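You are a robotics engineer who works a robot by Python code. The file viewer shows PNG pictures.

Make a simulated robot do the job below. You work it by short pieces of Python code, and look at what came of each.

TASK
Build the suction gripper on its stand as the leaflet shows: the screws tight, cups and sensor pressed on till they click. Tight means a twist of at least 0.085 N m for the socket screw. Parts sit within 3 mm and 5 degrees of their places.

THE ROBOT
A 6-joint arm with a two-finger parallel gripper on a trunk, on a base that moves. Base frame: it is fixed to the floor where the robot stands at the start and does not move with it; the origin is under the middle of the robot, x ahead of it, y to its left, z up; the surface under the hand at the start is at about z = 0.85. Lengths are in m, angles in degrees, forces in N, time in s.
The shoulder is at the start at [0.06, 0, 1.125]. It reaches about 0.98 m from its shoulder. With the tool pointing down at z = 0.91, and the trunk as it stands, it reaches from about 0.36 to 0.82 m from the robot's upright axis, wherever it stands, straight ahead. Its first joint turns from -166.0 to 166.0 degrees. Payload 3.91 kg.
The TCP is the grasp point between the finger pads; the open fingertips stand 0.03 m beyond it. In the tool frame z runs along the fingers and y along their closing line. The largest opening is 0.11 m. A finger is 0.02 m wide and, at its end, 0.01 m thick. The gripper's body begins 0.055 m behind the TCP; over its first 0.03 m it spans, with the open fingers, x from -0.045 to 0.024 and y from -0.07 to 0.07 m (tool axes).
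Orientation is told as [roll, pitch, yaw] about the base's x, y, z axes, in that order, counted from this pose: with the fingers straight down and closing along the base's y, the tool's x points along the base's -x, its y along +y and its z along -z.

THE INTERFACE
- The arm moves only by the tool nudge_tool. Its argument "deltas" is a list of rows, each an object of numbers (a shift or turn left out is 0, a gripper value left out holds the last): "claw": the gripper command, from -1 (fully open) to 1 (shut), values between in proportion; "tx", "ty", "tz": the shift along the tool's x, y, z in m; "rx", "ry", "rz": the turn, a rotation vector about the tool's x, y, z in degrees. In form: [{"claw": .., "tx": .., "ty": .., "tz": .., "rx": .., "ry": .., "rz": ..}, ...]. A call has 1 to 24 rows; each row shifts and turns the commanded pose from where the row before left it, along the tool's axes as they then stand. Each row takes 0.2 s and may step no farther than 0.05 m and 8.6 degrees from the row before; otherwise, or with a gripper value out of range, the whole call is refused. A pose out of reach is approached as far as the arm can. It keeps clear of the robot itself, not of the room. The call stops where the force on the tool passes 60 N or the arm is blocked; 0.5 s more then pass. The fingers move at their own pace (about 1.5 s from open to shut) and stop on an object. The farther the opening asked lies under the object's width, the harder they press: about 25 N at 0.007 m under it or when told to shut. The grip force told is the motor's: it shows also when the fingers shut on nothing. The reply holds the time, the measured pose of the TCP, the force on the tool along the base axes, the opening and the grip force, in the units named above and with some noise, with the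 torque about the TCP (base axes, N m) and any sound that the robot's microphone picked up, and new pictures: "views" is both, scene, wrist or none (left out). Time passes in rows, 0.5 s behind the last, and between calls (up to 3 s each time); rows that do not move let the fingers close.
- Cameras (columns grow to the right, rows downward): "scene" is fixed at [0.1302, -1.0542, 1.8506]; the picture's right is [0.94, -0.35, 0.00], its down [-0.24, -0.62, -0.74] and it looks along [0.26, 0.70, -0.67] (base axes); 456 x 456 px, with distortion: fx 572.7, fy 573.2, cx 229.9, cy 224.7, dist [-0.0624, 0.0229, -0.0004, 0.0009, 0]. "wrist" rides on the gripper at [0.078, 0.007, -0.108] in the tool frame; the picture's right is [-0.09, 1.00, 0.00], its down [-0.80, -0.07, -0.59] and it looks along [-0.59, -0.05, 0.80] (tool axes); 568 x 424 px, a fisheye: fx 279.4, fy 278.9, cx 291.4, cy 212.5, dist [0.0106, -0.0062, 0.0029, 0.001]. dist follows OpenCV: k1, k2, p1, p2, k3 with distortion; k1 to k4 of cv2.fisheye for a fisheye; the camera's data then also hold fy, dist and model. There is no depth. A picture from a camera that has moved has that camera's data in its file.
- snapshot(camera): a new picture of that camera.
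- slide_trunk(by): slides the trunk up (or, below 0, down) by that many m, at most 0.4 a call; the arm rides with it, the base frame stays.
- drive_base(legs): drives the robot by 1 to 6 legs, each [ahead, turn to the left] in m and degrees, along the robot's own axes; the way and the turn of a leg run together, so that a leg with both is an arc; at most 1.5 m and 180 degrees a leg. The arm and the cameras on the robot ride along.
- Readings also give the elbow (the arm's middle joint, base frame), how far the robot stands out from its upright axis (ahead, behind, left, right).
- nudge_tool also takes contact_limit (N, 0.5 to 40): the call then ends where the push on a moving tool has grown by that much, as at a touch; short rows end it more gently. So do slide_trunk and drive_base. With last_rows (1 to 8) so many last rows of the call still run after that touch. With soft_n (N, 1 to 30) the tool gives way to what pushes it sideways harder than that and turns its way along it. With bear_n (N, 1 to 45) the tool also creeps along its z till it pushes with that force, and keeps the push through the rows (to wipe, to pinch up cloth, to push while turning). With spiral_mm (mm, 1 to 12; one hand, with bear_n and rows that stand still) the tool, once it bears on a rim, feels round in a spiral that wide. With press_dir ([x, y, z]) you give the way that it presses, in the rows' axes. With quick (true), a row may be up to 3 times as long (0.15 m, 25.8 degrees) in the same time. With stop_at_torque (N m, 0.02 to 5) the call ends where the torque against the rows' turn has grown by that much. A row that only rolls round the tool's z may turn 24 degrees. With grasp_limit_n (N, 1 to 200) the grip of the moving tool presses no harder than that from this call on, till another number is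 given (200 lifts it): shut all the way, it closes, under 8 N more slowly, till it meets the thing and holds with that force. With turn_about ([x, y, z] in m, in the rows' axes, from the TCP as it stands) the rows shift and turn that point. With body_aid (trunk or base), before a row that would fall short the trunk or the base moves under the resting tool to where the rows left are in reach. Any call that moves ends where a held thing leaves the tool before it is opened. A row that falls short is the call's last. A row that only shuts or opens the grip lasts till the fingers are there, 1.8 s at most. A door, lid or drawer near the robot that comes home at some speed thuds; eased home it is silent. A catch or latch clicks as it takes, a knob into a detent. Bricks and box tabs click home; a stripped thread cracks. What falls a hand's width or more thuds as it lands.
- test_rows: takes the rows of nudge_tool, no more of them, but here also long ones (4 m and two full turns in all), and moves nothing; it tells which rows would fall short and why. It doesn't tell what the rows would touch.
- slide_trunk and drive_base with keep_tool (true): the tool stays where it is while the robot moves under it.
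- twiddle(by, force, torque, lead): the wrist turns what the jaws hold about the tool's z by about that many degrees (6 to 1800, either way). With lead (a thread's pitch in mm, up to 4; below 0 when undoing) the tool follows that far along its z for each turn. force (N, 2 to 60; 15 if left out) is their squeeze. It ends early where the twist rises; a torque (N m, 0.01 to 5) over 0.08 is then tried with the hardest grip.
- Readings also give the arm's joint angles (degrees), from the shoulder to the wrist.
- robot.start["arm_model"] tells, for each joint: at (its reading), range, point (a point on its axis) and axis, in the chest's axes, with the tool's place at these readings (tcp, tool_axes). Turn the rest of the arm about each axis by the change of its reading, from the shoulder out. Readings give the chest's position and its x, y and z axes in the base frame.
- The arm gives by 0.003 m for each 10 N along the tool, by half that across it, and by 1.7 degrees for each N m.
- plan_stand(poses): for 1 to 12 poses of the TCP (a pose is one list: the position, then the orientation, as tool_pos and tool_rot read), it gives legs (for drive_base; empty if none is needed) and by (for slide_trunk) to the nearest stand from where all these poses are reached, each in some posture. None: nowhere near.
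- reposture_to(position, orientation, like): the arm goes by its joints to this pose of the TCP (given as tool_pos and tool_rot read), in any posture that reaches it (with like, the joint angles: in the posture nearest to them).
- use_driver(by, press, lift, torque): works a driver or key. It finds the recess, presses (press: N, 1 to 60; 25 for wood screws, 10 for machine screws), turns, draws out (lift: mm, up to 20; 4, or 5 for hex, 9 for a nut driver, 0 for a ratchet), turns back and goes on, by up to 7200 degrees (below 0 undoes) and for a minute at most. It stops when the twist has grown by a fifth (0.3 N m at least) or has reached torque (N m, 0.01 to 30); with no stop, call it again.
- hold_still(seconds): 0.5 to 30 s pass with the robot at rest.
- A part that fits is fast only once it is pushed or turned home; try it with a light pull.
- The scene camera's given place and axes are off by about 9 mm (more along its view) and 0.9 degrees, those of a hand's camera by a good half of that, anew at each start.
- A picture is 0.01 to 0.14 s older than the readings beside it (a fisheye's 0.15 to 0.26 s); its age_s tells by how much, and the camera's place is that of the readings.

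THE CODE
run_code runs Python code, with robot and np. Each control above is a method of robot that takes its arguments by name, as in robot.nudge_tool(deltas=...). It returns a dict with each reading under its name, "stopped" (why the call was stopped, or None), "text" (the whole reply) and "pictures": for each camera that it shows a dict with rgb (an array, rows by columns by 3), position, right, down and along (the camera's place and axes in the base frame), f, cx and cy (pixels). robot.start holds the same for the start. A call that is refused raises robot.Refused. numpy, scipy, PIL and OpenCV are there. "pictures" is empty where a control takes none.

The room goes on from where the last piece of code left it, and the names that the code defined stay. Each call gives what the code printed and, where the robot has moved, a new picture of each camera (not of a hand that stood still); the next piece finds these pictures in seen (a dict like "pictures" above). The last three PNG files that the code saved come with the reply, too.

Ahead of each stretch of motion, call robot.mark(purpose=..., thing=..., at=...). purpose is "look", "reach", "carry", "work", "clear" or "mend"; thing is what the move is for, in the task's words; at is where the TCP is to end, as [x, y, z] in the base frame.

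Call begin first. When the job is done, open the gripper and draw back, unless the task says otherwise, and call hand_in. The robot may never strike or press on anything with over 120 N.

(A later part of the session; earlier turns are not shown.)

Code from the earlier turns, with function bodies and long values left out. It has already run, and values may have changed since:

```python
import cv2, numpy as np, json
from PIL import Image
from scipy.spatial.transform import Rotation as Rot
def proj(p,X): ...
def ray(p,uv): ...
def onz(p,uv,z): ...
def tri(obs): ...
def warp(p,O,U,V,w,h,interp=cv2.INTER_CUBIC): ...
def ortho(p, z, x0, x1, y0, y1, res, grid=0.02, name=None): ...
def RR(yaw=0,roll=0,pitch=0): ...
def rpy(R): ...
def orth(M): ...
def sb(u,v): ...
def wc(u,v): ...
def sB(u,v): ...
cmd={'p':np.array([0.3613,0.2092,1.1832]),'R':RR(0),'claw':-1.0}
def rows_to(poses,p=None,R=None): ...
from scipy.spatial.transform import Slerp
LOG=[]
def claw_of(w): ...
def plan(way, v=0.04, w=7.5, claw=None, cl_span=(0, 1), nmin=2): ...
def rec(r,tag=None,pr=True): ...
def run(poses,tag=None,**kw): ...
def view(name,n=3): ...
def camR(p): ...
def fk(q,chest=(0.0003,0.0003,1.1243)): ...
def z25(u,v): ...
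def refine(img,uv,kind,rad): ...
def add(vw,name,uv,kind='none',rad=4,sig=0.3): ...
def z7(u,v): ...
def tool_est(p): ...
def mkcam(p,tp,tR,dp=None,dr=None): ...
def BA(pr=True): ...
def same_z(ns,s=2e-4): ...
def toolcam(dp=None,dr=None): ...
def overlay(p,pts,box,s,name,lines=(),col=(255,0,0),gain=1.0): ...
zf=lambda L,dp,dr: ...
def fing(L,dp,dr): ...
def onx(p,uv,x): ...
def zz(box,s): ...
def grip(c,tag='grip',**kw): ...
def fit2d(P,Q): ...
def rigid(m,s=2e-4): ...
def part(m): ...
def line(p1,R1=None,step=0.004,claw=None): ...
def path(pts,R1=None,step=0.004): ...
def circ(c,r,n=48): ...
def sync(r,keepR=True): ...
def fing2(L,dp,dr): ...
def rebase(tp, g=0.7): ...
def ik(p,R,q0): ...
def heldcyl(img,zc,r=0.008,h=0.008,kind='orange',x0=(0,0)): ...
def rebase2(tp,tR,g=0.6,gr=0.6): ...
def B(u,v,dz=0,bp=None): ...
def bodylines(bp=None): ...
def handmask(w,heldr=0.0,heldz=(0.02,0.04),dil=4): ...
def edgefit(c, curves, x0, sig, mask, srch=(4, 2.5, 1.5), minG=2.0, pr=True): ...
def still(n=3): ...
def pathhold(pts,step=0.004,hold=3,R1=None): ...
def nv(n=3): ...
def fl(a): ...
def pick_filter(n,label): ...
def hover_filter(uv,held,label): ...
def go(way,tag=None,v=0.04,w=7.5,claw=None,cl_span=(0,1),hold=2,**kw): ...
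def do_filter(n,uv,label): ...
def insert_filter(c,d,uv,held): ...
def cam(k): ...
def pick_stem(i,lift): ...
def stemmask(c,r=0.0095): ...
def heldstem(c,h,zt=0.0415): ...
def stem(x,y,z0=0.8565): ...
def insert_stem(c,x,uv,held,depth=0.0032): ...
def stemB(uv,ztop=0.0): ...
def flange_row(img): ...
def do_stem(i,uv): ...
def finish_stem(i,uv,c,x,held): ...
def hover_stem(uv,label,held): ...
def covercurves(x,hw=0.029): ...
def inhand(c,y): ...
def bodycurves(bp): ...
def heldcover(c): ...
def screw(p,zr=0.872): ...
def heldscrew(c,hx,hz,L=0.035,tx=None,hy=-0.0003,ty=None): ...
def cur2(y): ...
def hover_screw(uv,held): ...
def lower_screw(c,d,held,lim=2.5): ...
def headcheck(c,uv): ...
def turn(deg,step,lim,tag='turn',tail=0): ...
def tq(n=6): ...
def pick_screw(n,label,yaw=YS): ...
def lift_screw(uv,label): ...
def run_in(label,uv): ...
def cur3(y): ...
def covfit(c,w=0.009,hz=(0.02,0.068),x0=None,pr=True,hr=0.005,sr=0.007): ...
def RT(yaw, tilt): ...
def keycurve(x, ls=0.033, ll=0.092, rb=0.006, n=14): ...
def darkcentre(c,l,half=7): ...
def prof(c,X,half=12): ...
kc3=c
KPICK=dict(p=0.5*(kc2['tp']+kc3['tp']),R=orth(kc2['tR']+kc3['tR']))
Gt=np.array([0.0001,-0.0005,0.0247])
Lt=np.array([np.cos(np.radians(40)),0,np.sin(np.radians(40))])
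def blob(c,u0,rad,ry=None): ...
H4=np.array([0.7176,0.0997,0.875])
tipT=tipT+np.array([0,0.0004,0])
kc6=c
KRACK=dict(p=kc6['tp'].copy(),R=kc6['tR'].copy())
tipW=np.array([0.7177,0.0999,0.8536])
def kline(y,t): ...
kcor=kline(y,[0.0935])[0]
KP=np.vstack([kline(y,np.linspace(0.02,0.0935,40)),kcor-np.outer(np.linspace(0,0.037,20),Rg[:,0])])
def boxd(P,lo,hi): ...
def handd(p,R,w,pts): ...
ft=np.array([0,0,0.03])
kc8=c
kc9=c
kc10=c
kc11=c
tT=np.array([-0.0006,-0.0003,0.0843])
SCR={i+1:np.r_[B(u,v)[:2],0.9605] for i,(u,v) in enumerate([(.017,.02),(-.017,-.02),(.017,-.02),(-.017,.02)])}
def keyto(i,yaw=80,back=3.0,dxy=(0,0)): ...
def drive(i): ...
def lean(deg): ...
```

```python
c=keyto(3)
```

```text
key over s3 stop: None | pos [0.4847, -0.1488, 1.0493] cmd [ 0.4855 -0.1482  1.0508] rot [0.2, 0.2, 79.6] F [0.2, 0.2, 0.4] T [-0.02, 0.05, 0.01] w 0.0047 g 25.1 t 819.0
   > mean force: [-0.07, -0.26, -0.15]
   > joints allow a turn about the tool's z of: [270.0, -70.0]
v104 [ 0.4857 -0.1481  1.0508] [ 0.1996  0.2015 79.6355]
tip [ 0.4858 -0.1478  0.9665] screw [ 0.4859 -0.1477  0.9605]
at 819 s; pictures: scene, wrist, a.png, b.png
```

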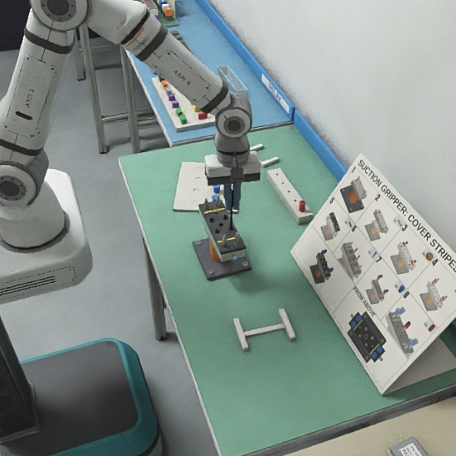

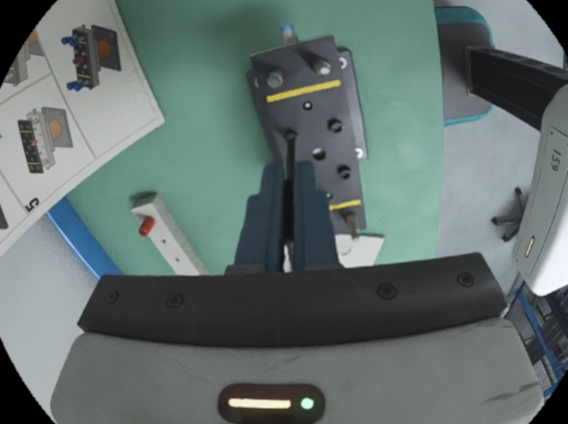

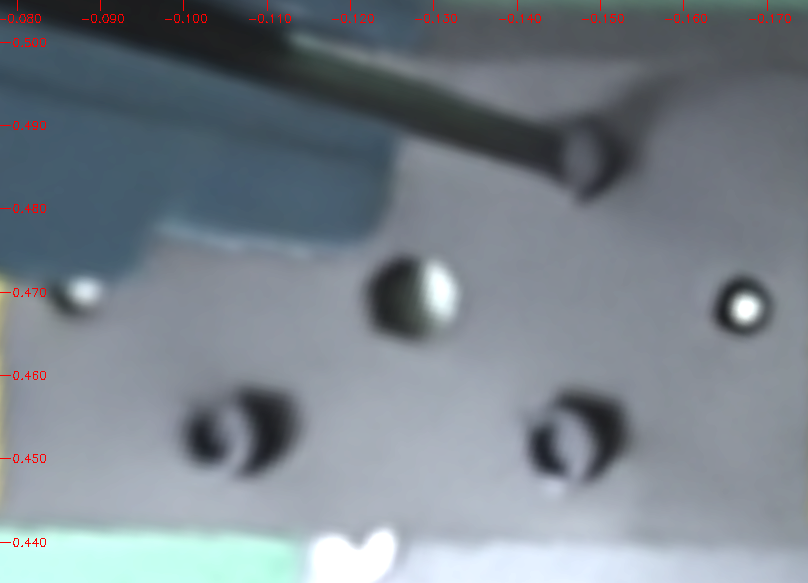

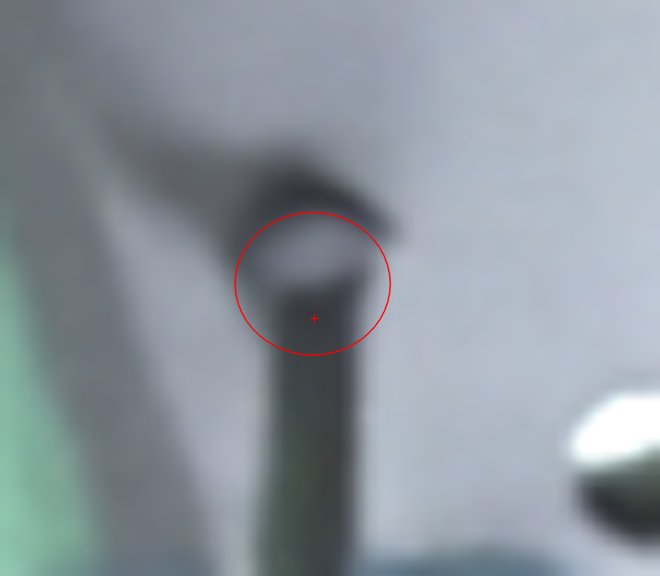

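```python
r=drive(3);t=tq(3)
if r['stopped']=='the twist has grown' and (cmd['p']+cmd['R']@tT)[2]<0.9585 and t<0.125: T3=lean(float(np.clip((0.155-t)/0.05,0.8,3.0)))
```

```text
driver3 stop: the twist has grown | pos [0.4849, -0.1459, 1.0397] cmd [ 0.4855 -0.1482  1.0508] rot [-1.0, 0.9, 38.7] F [-0.4, 0.5, 0.3] T [0.02, 0.05, 0.02] w 0.0047 g 24.7 t 835.9
   > turned: 5.0
   > stopped: the twist has grown
tip [ 0.4858 -0.1479  0.9562]
Tz [ 0.02  0.02 -0.03] mean [0.0367 0.03   0.0033] F [-0.26    0.3067  0.2933] w 0.0047
lean stop: None | pos [0.4848, -0.146, 1.0397] cmd [ 0.4854 -0.1462  1.0405] rot [-0.9, 0.6, 35.9] F [-1.0, -1.3, -0.5] T [0.05, -0.02, 0.15] w 0.0047 g 25.0 t 838.7
   > mean force: [-0.93, -0.49, 0.74]
   > joints allow a turn about the tool's z of: [220.0, -120.0]
Tz [0.16 0.1  0.15 0.17] mean [ 0.025 -0.015  0.145] F [-0.275  -0.82    0.7675] w 0.0047
at 841 s; pictures: scene, wrist
```

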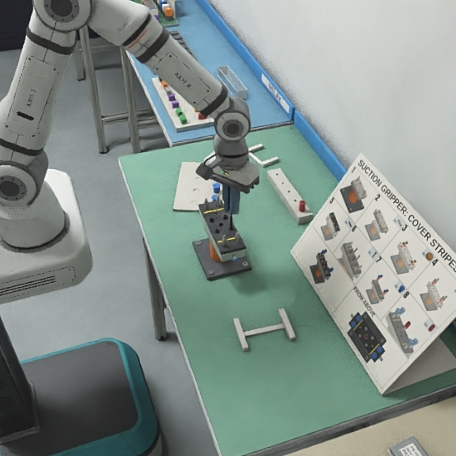

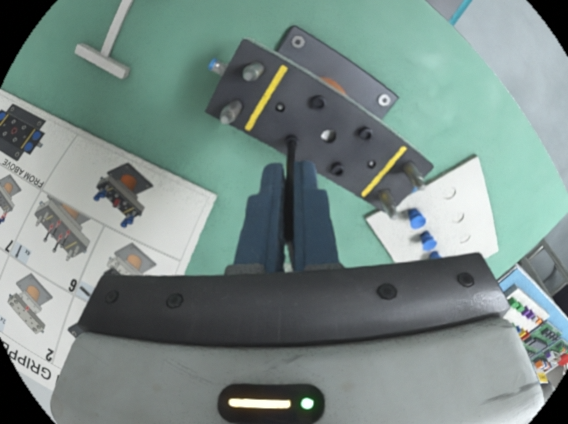

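```python
c=keyto(4,yaw=90)
```

```text
key over s4 stop: None | pos [0.4528, -0.1076, 1.0496] cmd [ 0.4526 -0.1075  1.0508] rot [0.4, 0.1, 89.8] F [-0.2, 0.4, -0.3] T [0.02, 0.04, -0.01] w 0.0047 g 24.7 t 844.0
   > mean force: [-0.14, -0.21, -0.03]
   > joints allow a turn about the tool's z of: [270.0, -60.0]
v105 [ 0.453  -0.1077  1.0506] [ 0.3817  0.1358 89.7763]
tip [ 0.4527 -0.1073  0.9663] screw [ 0.4529 -0.1069  0.9605]
at 844 s; pictures: scene, wrist, a.png, b.png
```

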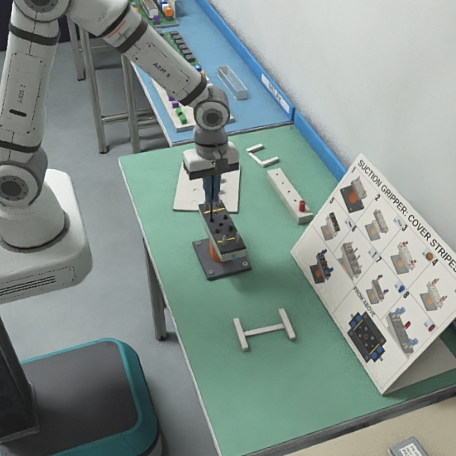

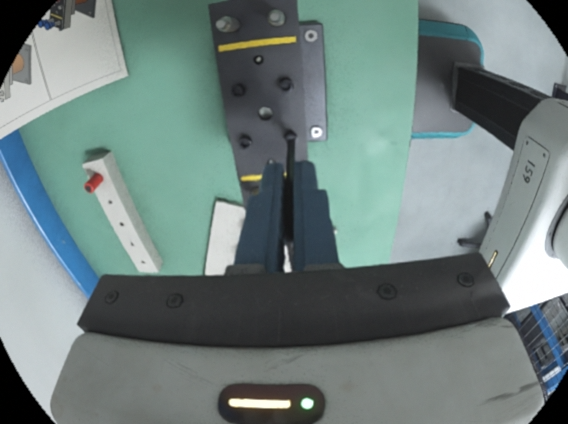

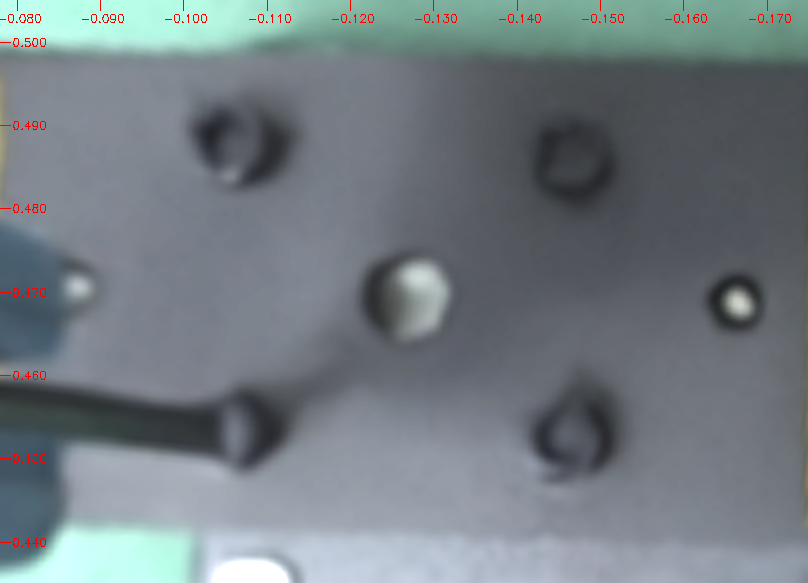

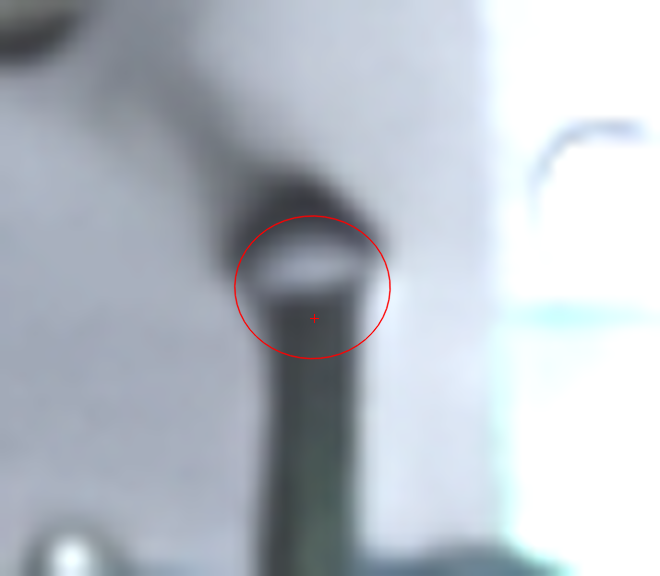

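```python
r=drive(4);t=tq(3)
if r['stopped']=='the twist has grown' and (cmd['p']+cmd['R']@tT)[2]<0.9585 and t<0.125: T4=lean(float(np.clip((0.155-t)/0.05,0.8,3.0)))
```

```text
driver4 stop: the twist has grown | pos [0.4525, -0.1074, 1.0406] cmd [ 0.4526 -0.1075  1.0508] rot [-0.1, -0.3, -6.5] F [-0.2, 0.2, 0.3] T [0.02, -0.01, 0.01] w 0.0047 g 24.2 t 901.4
   > turned: 0.0
   > stopped: the twist has grown
tip [ 0.4533 -0.1074  0.9575]
Tz [0.05 0.04 0.05] mean [ 0.03   -0.02    0.0467] F [0.2767 0.3833 0.6567] w 0.0047
lean stop: None | pos [0.4524, -0.1078, 1.0406] cmd [ 0.4524 -0.1068  1.0418] rot [0.0, -0.4, -8.1] F [0.8, 2.3, 0.2] T [0.11, -0.04, 0.16] w 0.0047 g 25.0 t 904.0
   > mean force: [0.03, 1.94, 0.72]
   > joints allow a turn about the tool's z of: [180.0, -160.0]
Tz [0.16 0.09 0.17 0.13] mean [ 0.1    -0.055   0.1375] F [0.305 1.51  0.44 ] w 0.0047
at 906 s; pictures: scene, wrist
```

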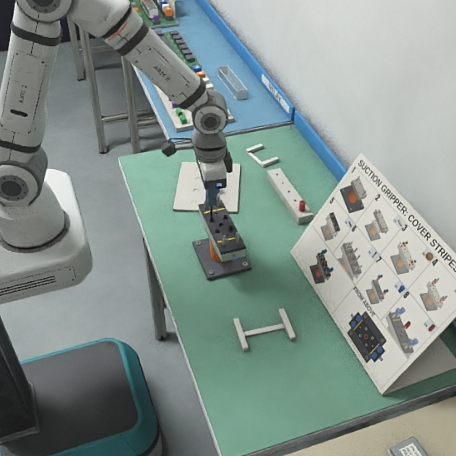

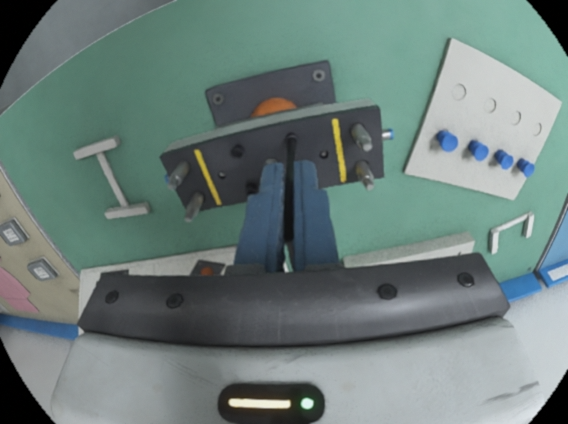

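```python
sync(LOG[-1]['r'],False);Rk=RR(160);Ph=H4+[0,0,0.005]-Rk@tT
robot.mark(purpose="carry",thing="hex key back, by way of the rack hole",at=fl(Ph+[0,0,-0.026]))
R1=cmd['R']@Rot.from_euler('z',-3,degrees=True).as_matrix();p0=cmd['p'].copy();z=R1[:,2]
ps=[(p0,R1,None)]+[(p0-z*d,R1,None) for d in (0.002,0.005,0.010)]
sv=dict(cmd);cmd['p'],cmd['R']=ps[-1][0],R1
way=[(p0+[0.004,0.002,0.042],RR(8)),(np.array([0.56,-0.03,1.085]),RR(62)),(np.array([0.68,0.068,1.03]),RR(125)),(Ph+[0,0,0.012],RR(155)),(Ph,Rk)]
ps+=plan(way,0.035,8.0);cmd.update(sv)
print(len(ps),min((p_+R_@tT)[2] for p_,R_,_ in ps if 0.47<p_[0]<0.52))
r=run(ps+[ps[-1]]*3,'key over hole')
c=nv(10);kc13=c;print(c['key'],c['tp'],rpy(c['tR']));tip=c['tp']+c['tR']@tT;print('tip',tip)
overlay(c,[tip],(265,115,320,175),14,'a.png',[circ(tip,0.0028),circ(H4,0.0034),np.array([tip,tip-0.05*c['tR'][:,2]])]);
ortho(c,0.875,0.69,0.745,-0.04,0.125,0.00015,0.01,'b.png');
```

```text
27 1.00011628465741
key over hole stop: None | pos [0.7123, 0.0918, 0.9962] cmd [0.7106 0.0931 0.9984] rot [0.3, 0.0, 143.9] F [-0.3, 0.9, -1.3] T [0.01, -0.02, -0.01] w 0.0047 g 25.1 t 911.5
   > joints allow a turn about the tool's z of: [300.0, -30.0]
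key over hole stop: None | pos [0.7204, 0.0979, 0.9619] cmd [0.7181 0.0992 0.9643] rot [0.3, -0.2, 159.4] F [-0.2, 0.6, -0.2] T [0.03, -0.01, 0.02] w 0.0047 g 24.9 t 912.9
   > mean force: [-0.13, -0.22, -0.28]
   > joints allow a turn about the tool's z of: [320.0, -20.0]
v106 [0.72   0.098  0.9635] [  0.2421  -0.1902 159.3604]
tip [0.7192 0.0982 0.8792]
at 913 s; pictures: scene, wrist, a.png, b.png
```

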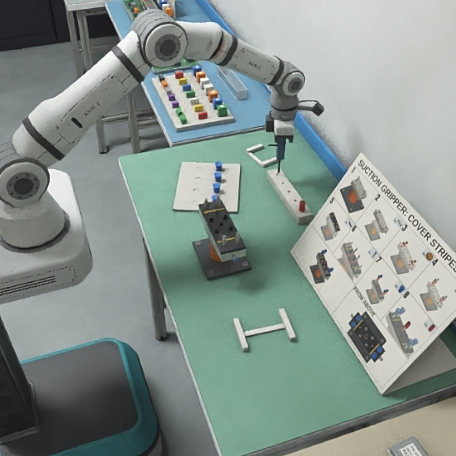

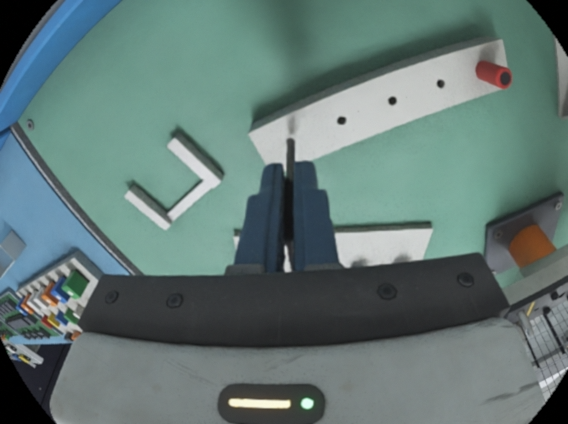

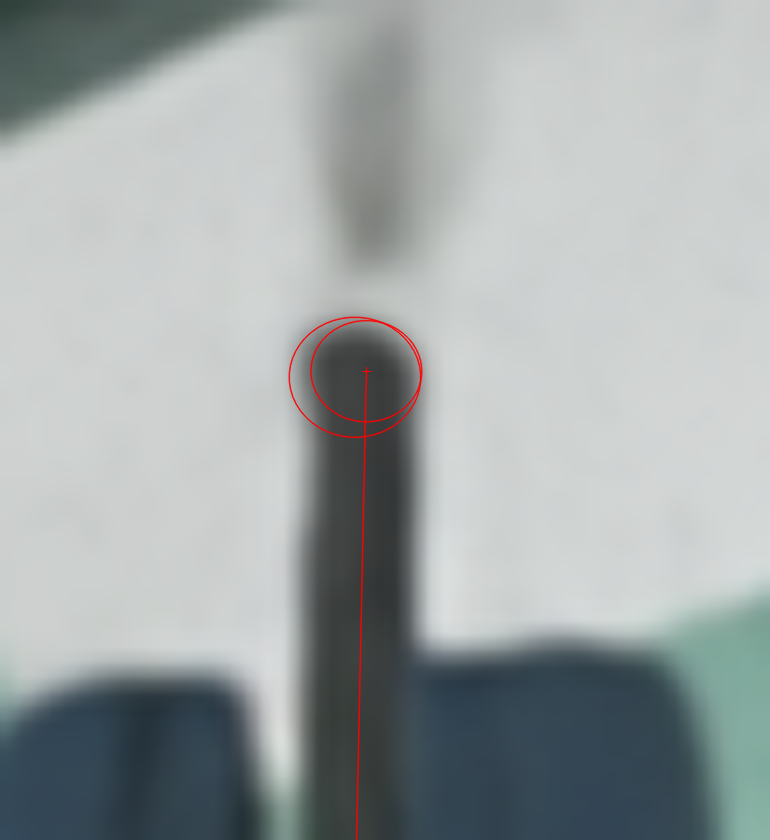

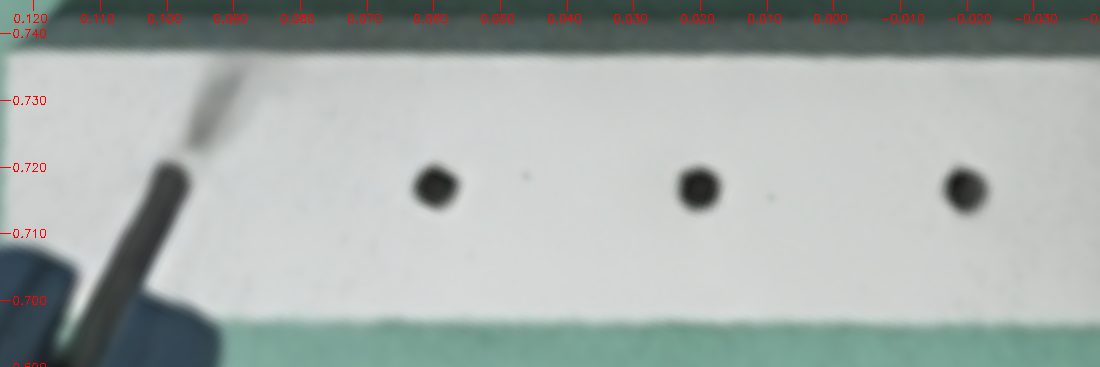

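```python
d=np.array([-0.0017,0.0009,0]);p1=cmd['p']+d+[0,0,-0.0015]
ps=line(p1,None,0.0012);ps+=[ps[-1]];sv=dict(cmd);cmd['p']=p1
for dz,st in ((-0.006,0.001),(-0.014,0.0035),(-0.007,0.001)):
    l=line(cmd['p']+[0,0,dz],None,st);ps+=l;cmd['p']=l[-1][0]
cmd.update(sv);print(len(ps))
r=run(ps,'key in',contact_limit=2.2)
r=robot.hold_still(seconds=0.5);rec(r,'still')
c=nv(6);kc14=c;print(c['key'],c['tp'],rpy(c['tR']));tip=c['tp']+c['tR']@tT;print('tip',tip)
overlay(c,[tip],(265,115,320,175),14,'a.png',[circ(H4,0.0034)]);
```

```text
24
key in stop: stopped in row 12: the force on the tool changed by as much as was asked; the commanded pose now lies on the row's line, as far along as the tool got | pos [0.7187, 0.0975, 0.9559] cmd [0.7164 0.1001 0.9358] rot [0.3, -0.2, 159.4] F [-0.2, -0.1, 0.5] T [0.0, -0.01, 0.02] w 0.0047 g 25.1 t 915.9
   > joints allow a turn about the tool's z of: [320.0, -20.0]
   > stopped in row 12: the force on the tool changed by as much as was asked; the commanded pose now lies on the row's line, as far along as the tool got
still stop: None | pos [0.7187, 0.0975, 0.9559] cmd [0.7187 0.0975 0.9559] rot [0.3, -0.2, 159.4] F [-1.3, -0.2, 1.4] T [-0.01, 0.02, -0.02] w 0.0047 g 24.8 t 916.4
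   > mean force: [0.24, -0.02, 0.84]
v107 [0.7187 0.0984 0.9573] [  0.2136  -0.1217 159.3561]
tip [0.718  0.0986 0.873 ]
at 916 s; pictures: scene, wrist, a.png
```

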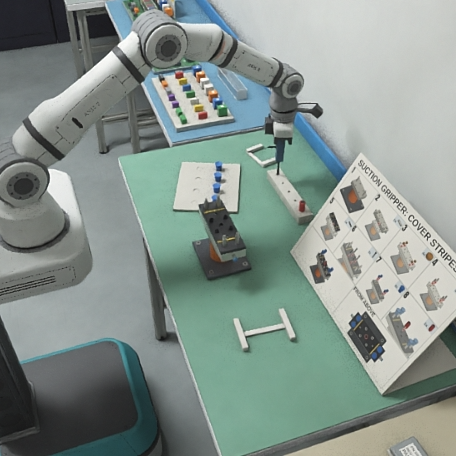

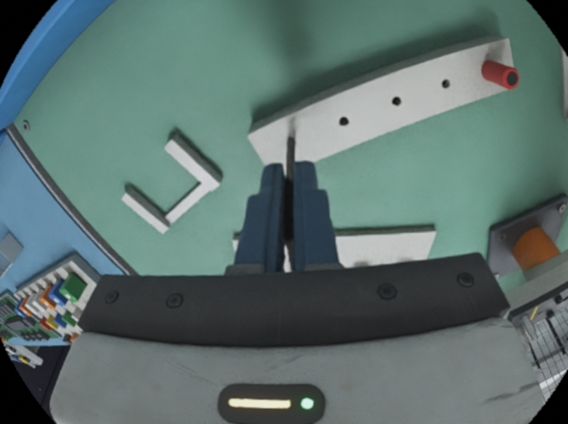

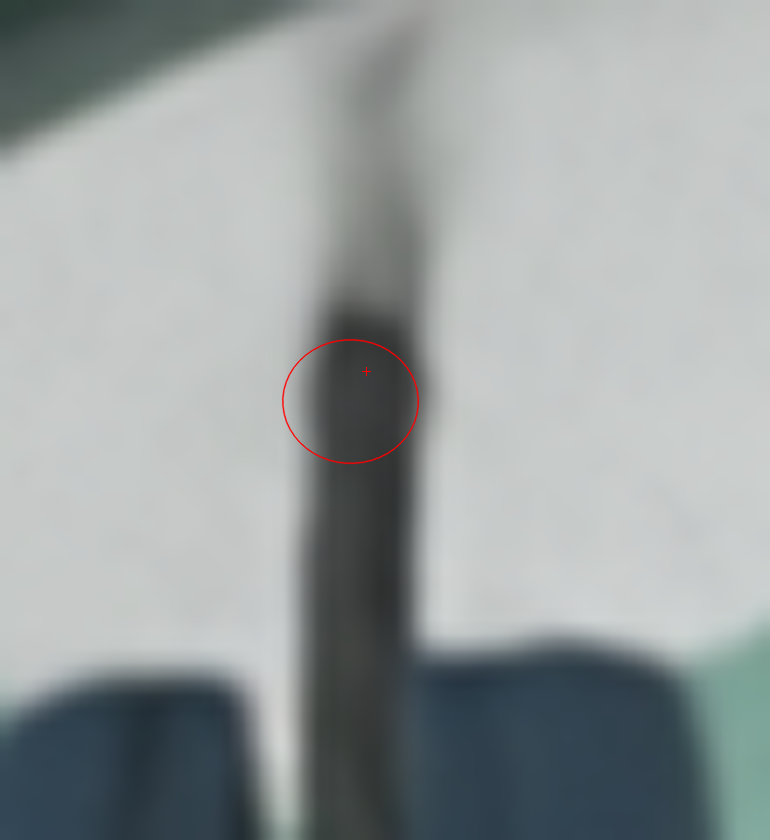

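```python
def holes(c,z=0.875):
    out=[]
    for h in ((0.7165,-0.0202),(0.7168,0.0199),(0.7171,0.0598)):
        u=blob(c,proj(c,np.r_[h,z]),7);out.append(onz(c,u,z))
    return np.array(out)
for k in (kc8,kc9,kc10,kc11,kc13,kc14):
    h=holes(k);e=h[2]+(h[2]-h[0])/2;print(k['key'],np.round(h[:,:2],4).tolist(),'h4',np.round(e,4),'in tool',np.round(k['tR'].T@(e-k['tp']),4))
for k in (kc11,kc13,kc14): print(k['key'],'tip z',(k['tp']+k['tR']@tT)[2])
```

```text
v97 [[0.7166, -0.0199], [0.7169, 0.0201], [0.7174, 0.0598]] h4 [0.7177 0.0997 0.875 ] in tool [ 0.0023 -0.0002  0.1078]
v98 [[0.7165, -0.0198], [0.7171, 0.0201], [0.7175, 0.0598]] h4 [0.7179 0.0996 0.875 ] in tool [0.0003 0.0002 0.0631]
v99 [[0.7166, -0.0197], [0.7171, 0.0201], [0.7174, 0.0599]] h4 [0.7179 0.0996 0.875 ] in tool [0.0004 0.0001 0.0625]
v100 [[0.7167, -0.0199], [0.717, 0.0198], [0.7172, 0.0596]] h4 [0.7174 0.0993 0.875 ] in tool [-0.0001  0.0008  0.0934]
v106 [[0.7165, -0.0197], [0.7167, 0.0202], [0.717, 0.0597]] h4 [0.7173 0.0994 0.875 ] in tool [-0.0028 -0.0007  0.0885]
v107 [[0.7163, -0.0205], [0.7166, 0.0193], [0.7169, 0.059]] h4 [0.7173 0.0988 0.875 ] in tool [-0.0014 -0.0002  0.0823]
v100 tip z 0.8840530529025568
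v106 tip z 0.8791815926840825
v107 tip z 0.8729901705750576
at 916 s; pictures: none, as the robot has not moved
```

```python
xt=cmd['R'][:,0].copy();xt[2]=0
p0=cmd['p'].copy();p1=p0-0.0012*xt+[0,0,0.001]
ps=[(p0+[0,0,0.001],cmd['R'],None),(p1,cmd['R'],None),(p1,cmd['R'],None)];sv=dict(cmd);cmd['p']=p1
for dz,st in ((-0.005,0.001),(-0.013,0.0033),(-0.008,0.001)):
    l=line(cmd['p']+[0,0,dz],None,st);ps+=l;cmd['p']=l[-1][0]
cmd.update(sv);print(len(ps))
r=run(ps,'key in',contact_limit=2.2)
r=robot.hold_still(seconds=0.5);rec(r,'still')
c=nv(6);kc15=c;print(c['key'],c['tp'],rpy(c['tR']));tip=c['tp']+c['tR']@tT;print('tip',tip)
h=holes(c);e=h[2]+(h[2]-h[0])/2;print(np.round(c['tR'].T@(e-c['tp']),4))
overlay(c,[tip],(265,115,320,175),14,'a.png',[circ(e,0.0034)]);
```

```text
22
key in stop: stopped in row 20: the force on the tool changed by as much as was asked; the commanded pose now lies on the row's line, as far along as the tool got | pos [0.7172, 0.099, 0.9363] cmd [0.7176 0.0979 0.9309] rot [0.3, -0.2, 159.4] F [1.1, -0.5, 1.8] T [0.03, 0.0, 0.0] w 0.0047 g 24.8 t 920.9
   > joints allow a turn about the tool's z of: [320.0, -20.0]
   > stopped in row 20: the force on the tool changed by as much as was asked; the commanded pose now lies on the row's line, as far along as the tool got
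still stop: None | pos [0.7172, 0.099, 0.9363] cmd [0.7172 0.099  0.9363] rot [0.3, -0.2, 159.4] F [0.5, -0.2, 1.0] T [0.01, 0.02, 0.02] w 0.0047 g 24.9 t 921.4
   > mean force: [-0.45, 0.18, 0.84]
v108 [0.7176 0.0995 0.9369] [  0.2291  -0.1381 159.3786]
tip [0.7168 0.0998 0.8526]
[ 0.0007 -0.0001  0.0619]
at 921 s; pictures: scene, wrist, a.png
```

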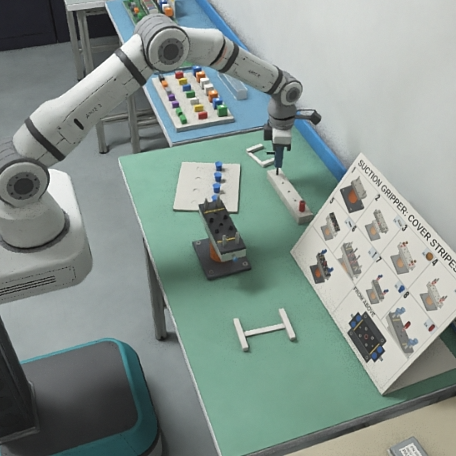

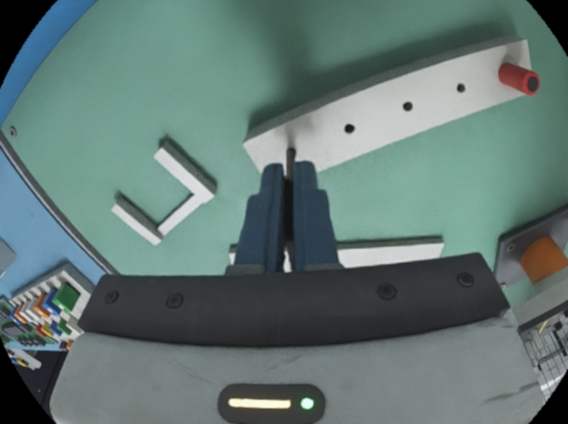

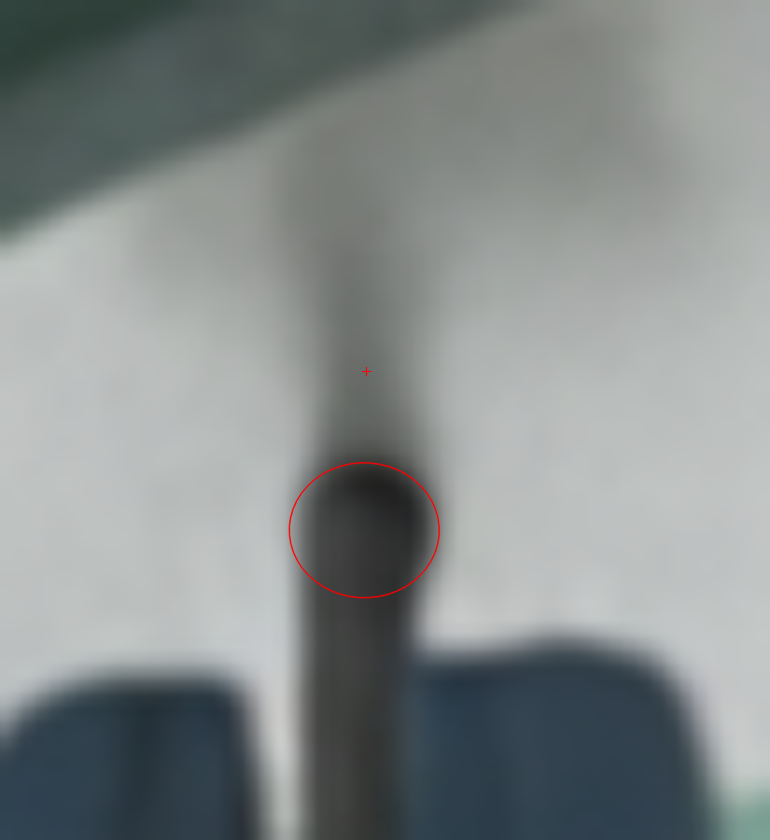

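```python
sync(r,False)
robot.mark(purpose="reach",thing="hex key, by its long arm",at=fl(KRACK['p']))
r=robot.nudge_tool(deltas=[{'claw':claw_of(0.024)},{'tz':0.0}]);cmd['claw']=claw_of(0.024);rec(r,'open')
c=nv(6);kc16=c
overlay(c,[kcor,H4],(230,110,360,280),5,'a.png',[KP[:40],KP[40:]]);
R0_=cmd['R'];Rr=KRACK['R'];sl=Slerp([0,1],Rot.from_matrix([R0_,Rr]))
p1=cmd['p']+[0,0,0.048];f1=p1+R0_@ft;hov2=KRACK['p']-0.030*Rr[:,2]+0.002*Rr[:,1];f2=hov2+Rr@ft
way=[(p1,R0_)]
for u,a,z in ((0.15,0.1,0.966),(0.45,0.7,0.968),(0.75,1.1,0.957),(0.97,1.15,0.942)):
    R_=sl(u).as_matrix();f=f1+(f2-f1)*a;f[2]=z;way.append((f-R_@ft,R_))
way.append((hov2,Rr));ps=plan(way,0.02,7.0)
print(len(ps),[round(handd(p_,R_,0.024,KP)-0.003,4) for p_,R_,_ in ps])
```

```text
open stop: None | pos [0.717, 0.0985, 0.9371] cmd [0.7174 0.0993 0.9374] rot [0.3, -0.2, 159.4] F [1.1, 0.4, 0.0] T [0.01, 0.03, -0.01] w 0.0237 g 0.2 t 922.4
   > mean force: [0.01, 0.19, 0.34]
   > joints allow a turn about the tool's z of: [320.0, -20.0]
19 [np.float64(0.0082), np.float64(0.0083), np.float64(0.0086), np.float64(0.0136), np.float64(0.0178), np.float64(0.0193), np.float64(0.0202), np.float64(0.0206), np.float64(0.0215), np.float64(0.0227), np.float64(0.0232), np.float64(0.0224), np.float64(0.021), np.float64(0.0196), np.float64(0.0184), np.float64(0.0164), np.float64(0.0136), np.float64(0.0104), np.float64(0.0088)]
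at 922 s; pictures: scene, wrist, a.png
```

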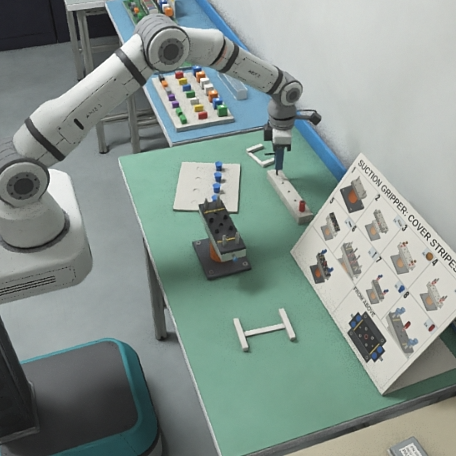

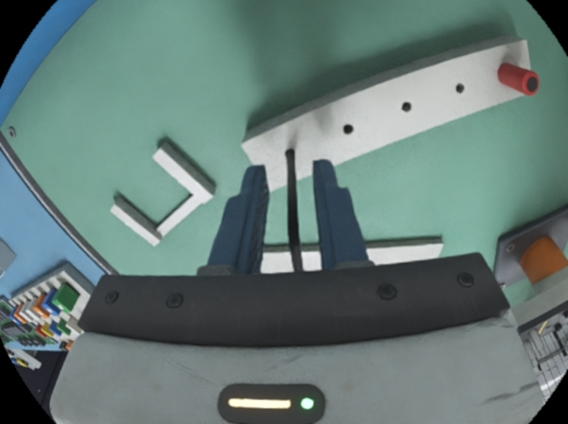

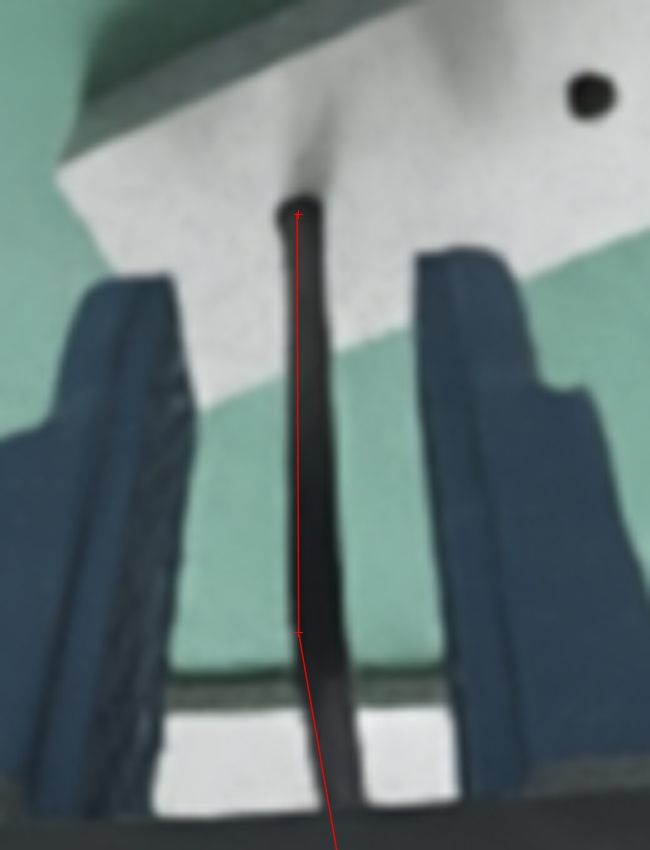

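```python
Rr=RT(70.2,-51.2);hd=np.array([np.cos(np.radians(70.2)),np.sin(np.radians(70.2)),0])
Gw=tipW+[0,0,0.0655]-0.0014*hd;Pr=Gw-Rr@Gt;print(Pr,KRACK['p'])
hov2=Pr-0.022*Rr[:,2]+0.002*Rr[:,1]
way[-1]=(hov2,Rr);ps=plan(way,0.02,7.0);print([round(float(handd(p_,R_,0.024,KP)-0.003),4) for p_,R_,_ in ps])
r=run(ps+[ps[-1]]*2,'beside key')
c=nv(6);kc17=c;print(c['key'],c['tp'],rpy(c['tR']))
overlay(c,[kcor,H4],(230,60,380,250),5,'a.png',[KP[:40],KP[40:]]);
```

```text
[0.7103 0.0807 0.9347] [0.7111 0.0826 0.935 ]
[0.0082, 0.0083, 0.0087, 0.0139, 0.018, 0.0193, 0.0202, 0.0207, 0.0216, 0.0229, 0.0231, 0.0222, 0.0207, 0.0193, 0.0179, 0.0157, 0.0125, 0.0081, 0.0081]
beside key stop: None | pos [0.7008, 0.0656, 0.9463] cmd [0.7026 0.0652 0.9484] rot [-0.4, -51.1, 70.8] F [0.7, -0.3, -0.2] T [-0.03, 0.01, -0.02] w 0.0237 g 0.0 t 926.8
   > mean force: [-0.08, 0.65, -0.06]
   > joints allow a turn about the tool's z of: [300.0, -40.0]
v110 [0.7011 0.0654 0.9481] [ -0.3632 -51.0851  70.7658]
at 927 s; pictures: scene, wrist, a.png
```

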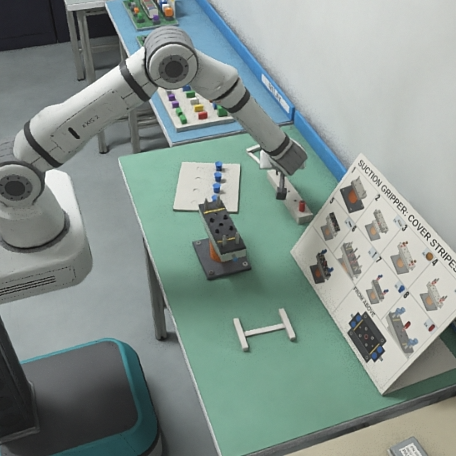

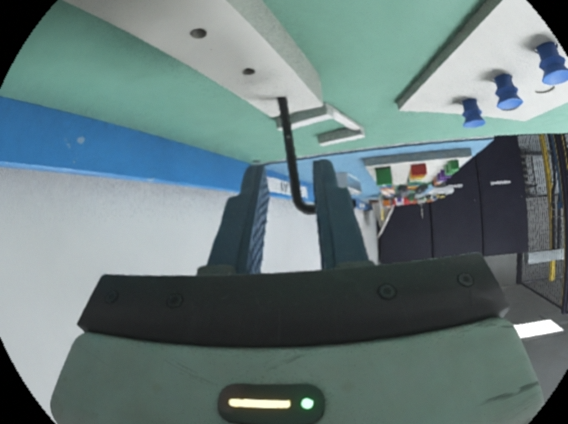

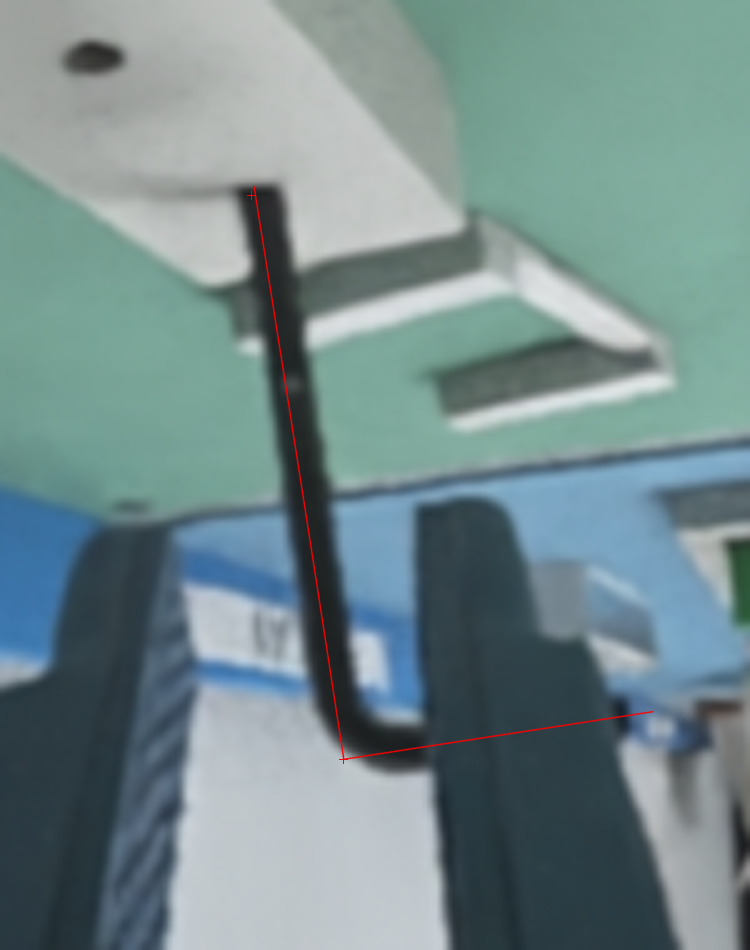

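```python
rebase2(kc17['tp'],kc17['tR'],0.5,0.7)
ps=line(Pr,Rr,0.006,claw_of(0.018));r=run(ps+[ps[-1]]*2,'at key')
r=grip(1.0)
c=nv(6);kc18=c;print(c['key'],c['tp'],rpy(c['tR']),'G in tool',c['tR'].T@(Gw-c['tp']))
Image.fromarray(np.hstack([overlay(k,[],(250,70,380,260),5,None) for k in (kc6,c)])).save('a.png')
```

```text
at key stop: None | pos [0.7113, 0.0809, 0.9334] cmd [0.7103 0.0807 0.9347] rot [0.5, -51.1, 69.7] F [-0.3, -0.4, -1.2] T [0.01, 0.03, 0.01] w 0.0174 g 0.1 t 928.3
   > mean force: [-0.07, 0.19, 0.02]
   > joints allow a turn about the tool's z of: [300.0, -40.0]
grip stop: None | pos [0.7114, 0.0808, 0.9331] cmd [0.7103 0.0807 0.9347] rot [0.5, -51.1, 69.7] F [0.8, 0.3, 0.2] T [0.02, 0.05, 0.01] w 0.0051 g 25.0 t 929.1
   > mean force: [0.08, 0.16, -0.14]
   > joints allow a turn about the tool's z of: [300.0, -40.0]
v111 [0.7113 0.0808 0.9348] [  0.4824 -51.1047  69.7021] G in tool [0.0004 0.0004 0.0244]
at 929 s; pictures: scene, wrist, a.png
```

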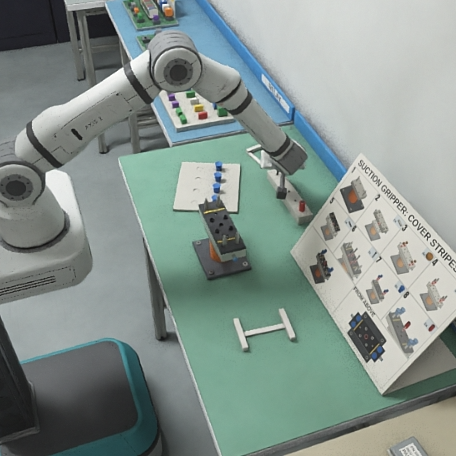

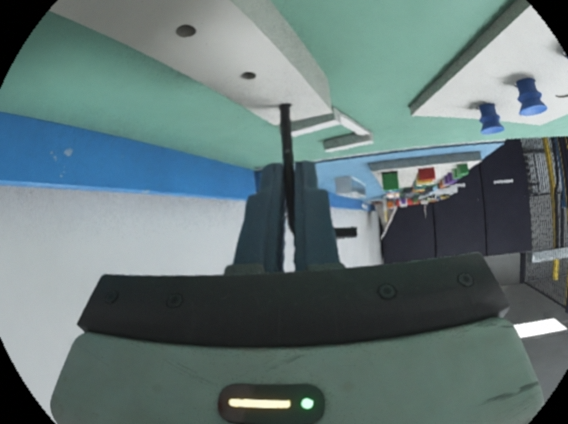

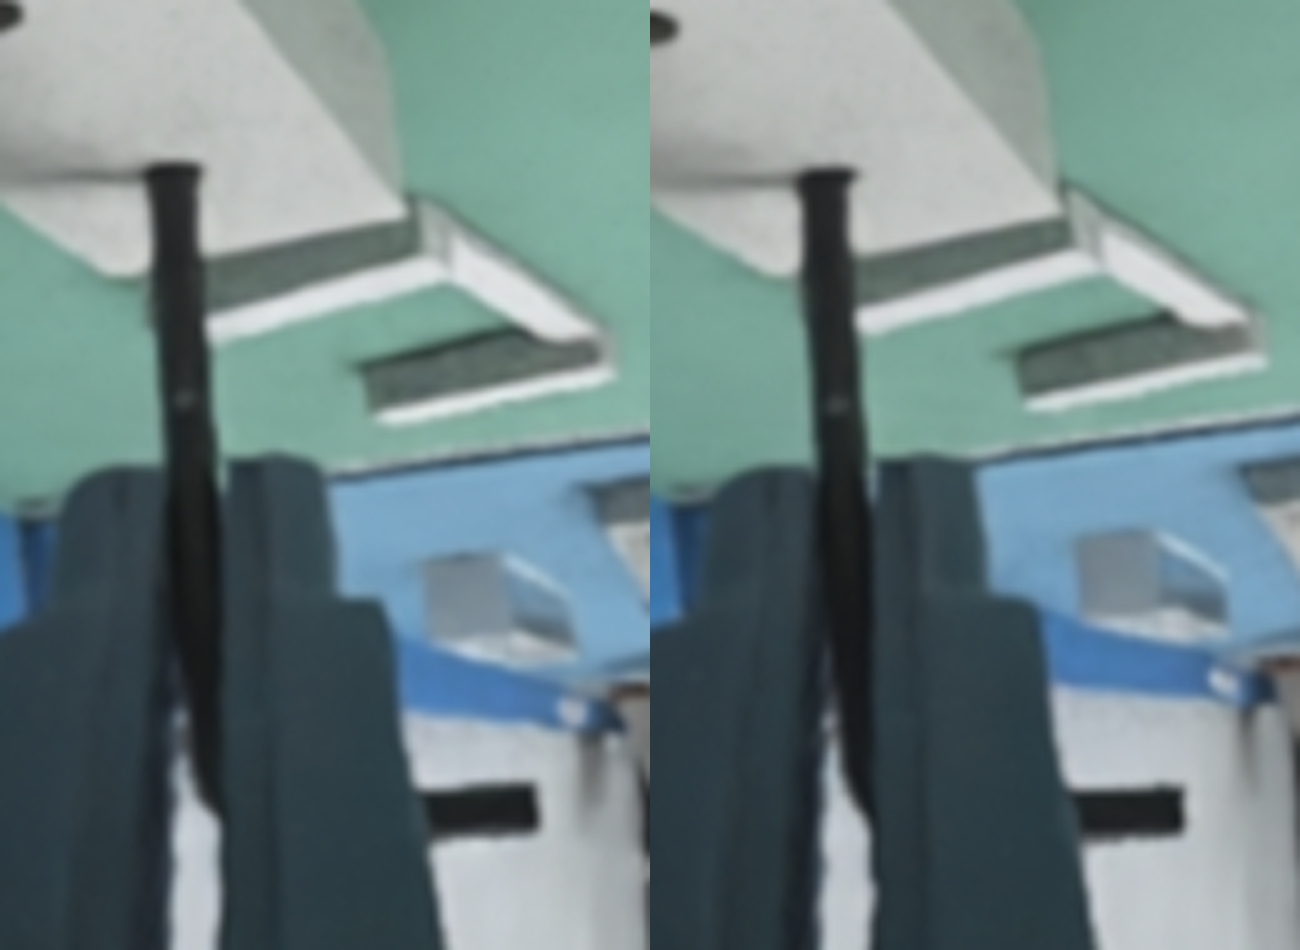

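```python
rebase2(kc18['tp'],kc18['tR'],0.3,0.5)
Pk,Rl=KPICK['p'],KPICK['R']
robot.mark(purpose="carry",thing="hex key back on its rest",at=fl(Pk))
ax=cmd['R']@Lt;p1=cmd['p']-0.028*ax
ps=plan([(p1,cmd['R'])],0.007,5);sv=dict(cmd);cmd['p']=p1
t0=p1+cmd['R']@tipT;t1=Pk+Rl@tipT;sl=Slerp([0,1],Rot.from_matrix([cmd['R'],Rl]));way=[]
for u,z in ((0.08,0.893),(0.3,0.899),(0.55,0.899),(0.8,0.895)):
    R_=sl(u).as_matrix();t=t0+(t1-t0)*u;t[2]=z;way.append((t-R_@tipT,R_))
way+=[(Pk+[0,0,0.02],Rl),(Pk+[0,0,0.007],Rl)]
ps2=plan(way,0.03,7);cmd.update(sv);print(len(ps),len(ps2))
r=run(ps,'draw out',contact_limit=8)
if not r['stopped']:
    r=run(ps2+[ps2[-1]]*3,'key over rest')
    c=nv(6);kc19=c;print(c['key'],c['tp'],rpy(c['tR']),'want',Pk,rpy(Rl))
    Image.fromarray(np.hstack([overlay(k,[],(240,60,390,260),4,None) for k in (kc3,c)])).save('a.png')
```

```text
6 17
draw out stop: None | pos [0.7098, 0.0787, 0.9605] cmd [0.7104 0.0802 0.9627] rot [0.5, -51.1, 69.7] F [-0.7, 1.0, 0.1] T [-0.02, 0.02, 0.0] w 0.0051 g 25.2 t 930.9
   > joints allow a turn about the tool's z of: [300.0, -40.0]
key over rest stop: None | pos [0.7326, 0.251, 0.8893] cmd [0.7324 0.2509 0.8898] rot [0.1, 40.1, 102.9] F [0.5, -0.6, -0.7] T [0.01, -0.03, -0.01] w 0.0051 g 25.3 t 934.9
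   > mean force: [-0.1, 0.0, -0.29]
   > joints allow a turn about the tool's z of: [230.0, -110.0]
v112 [0.7323 0.2508 0.8907] [  0.0595  40.0913 102.8347] want [0.7324 0.2509 0.8828] [  0.2496  39.9918 102.8772]
at 935 s; pictures: scene, wrist, a.png
```

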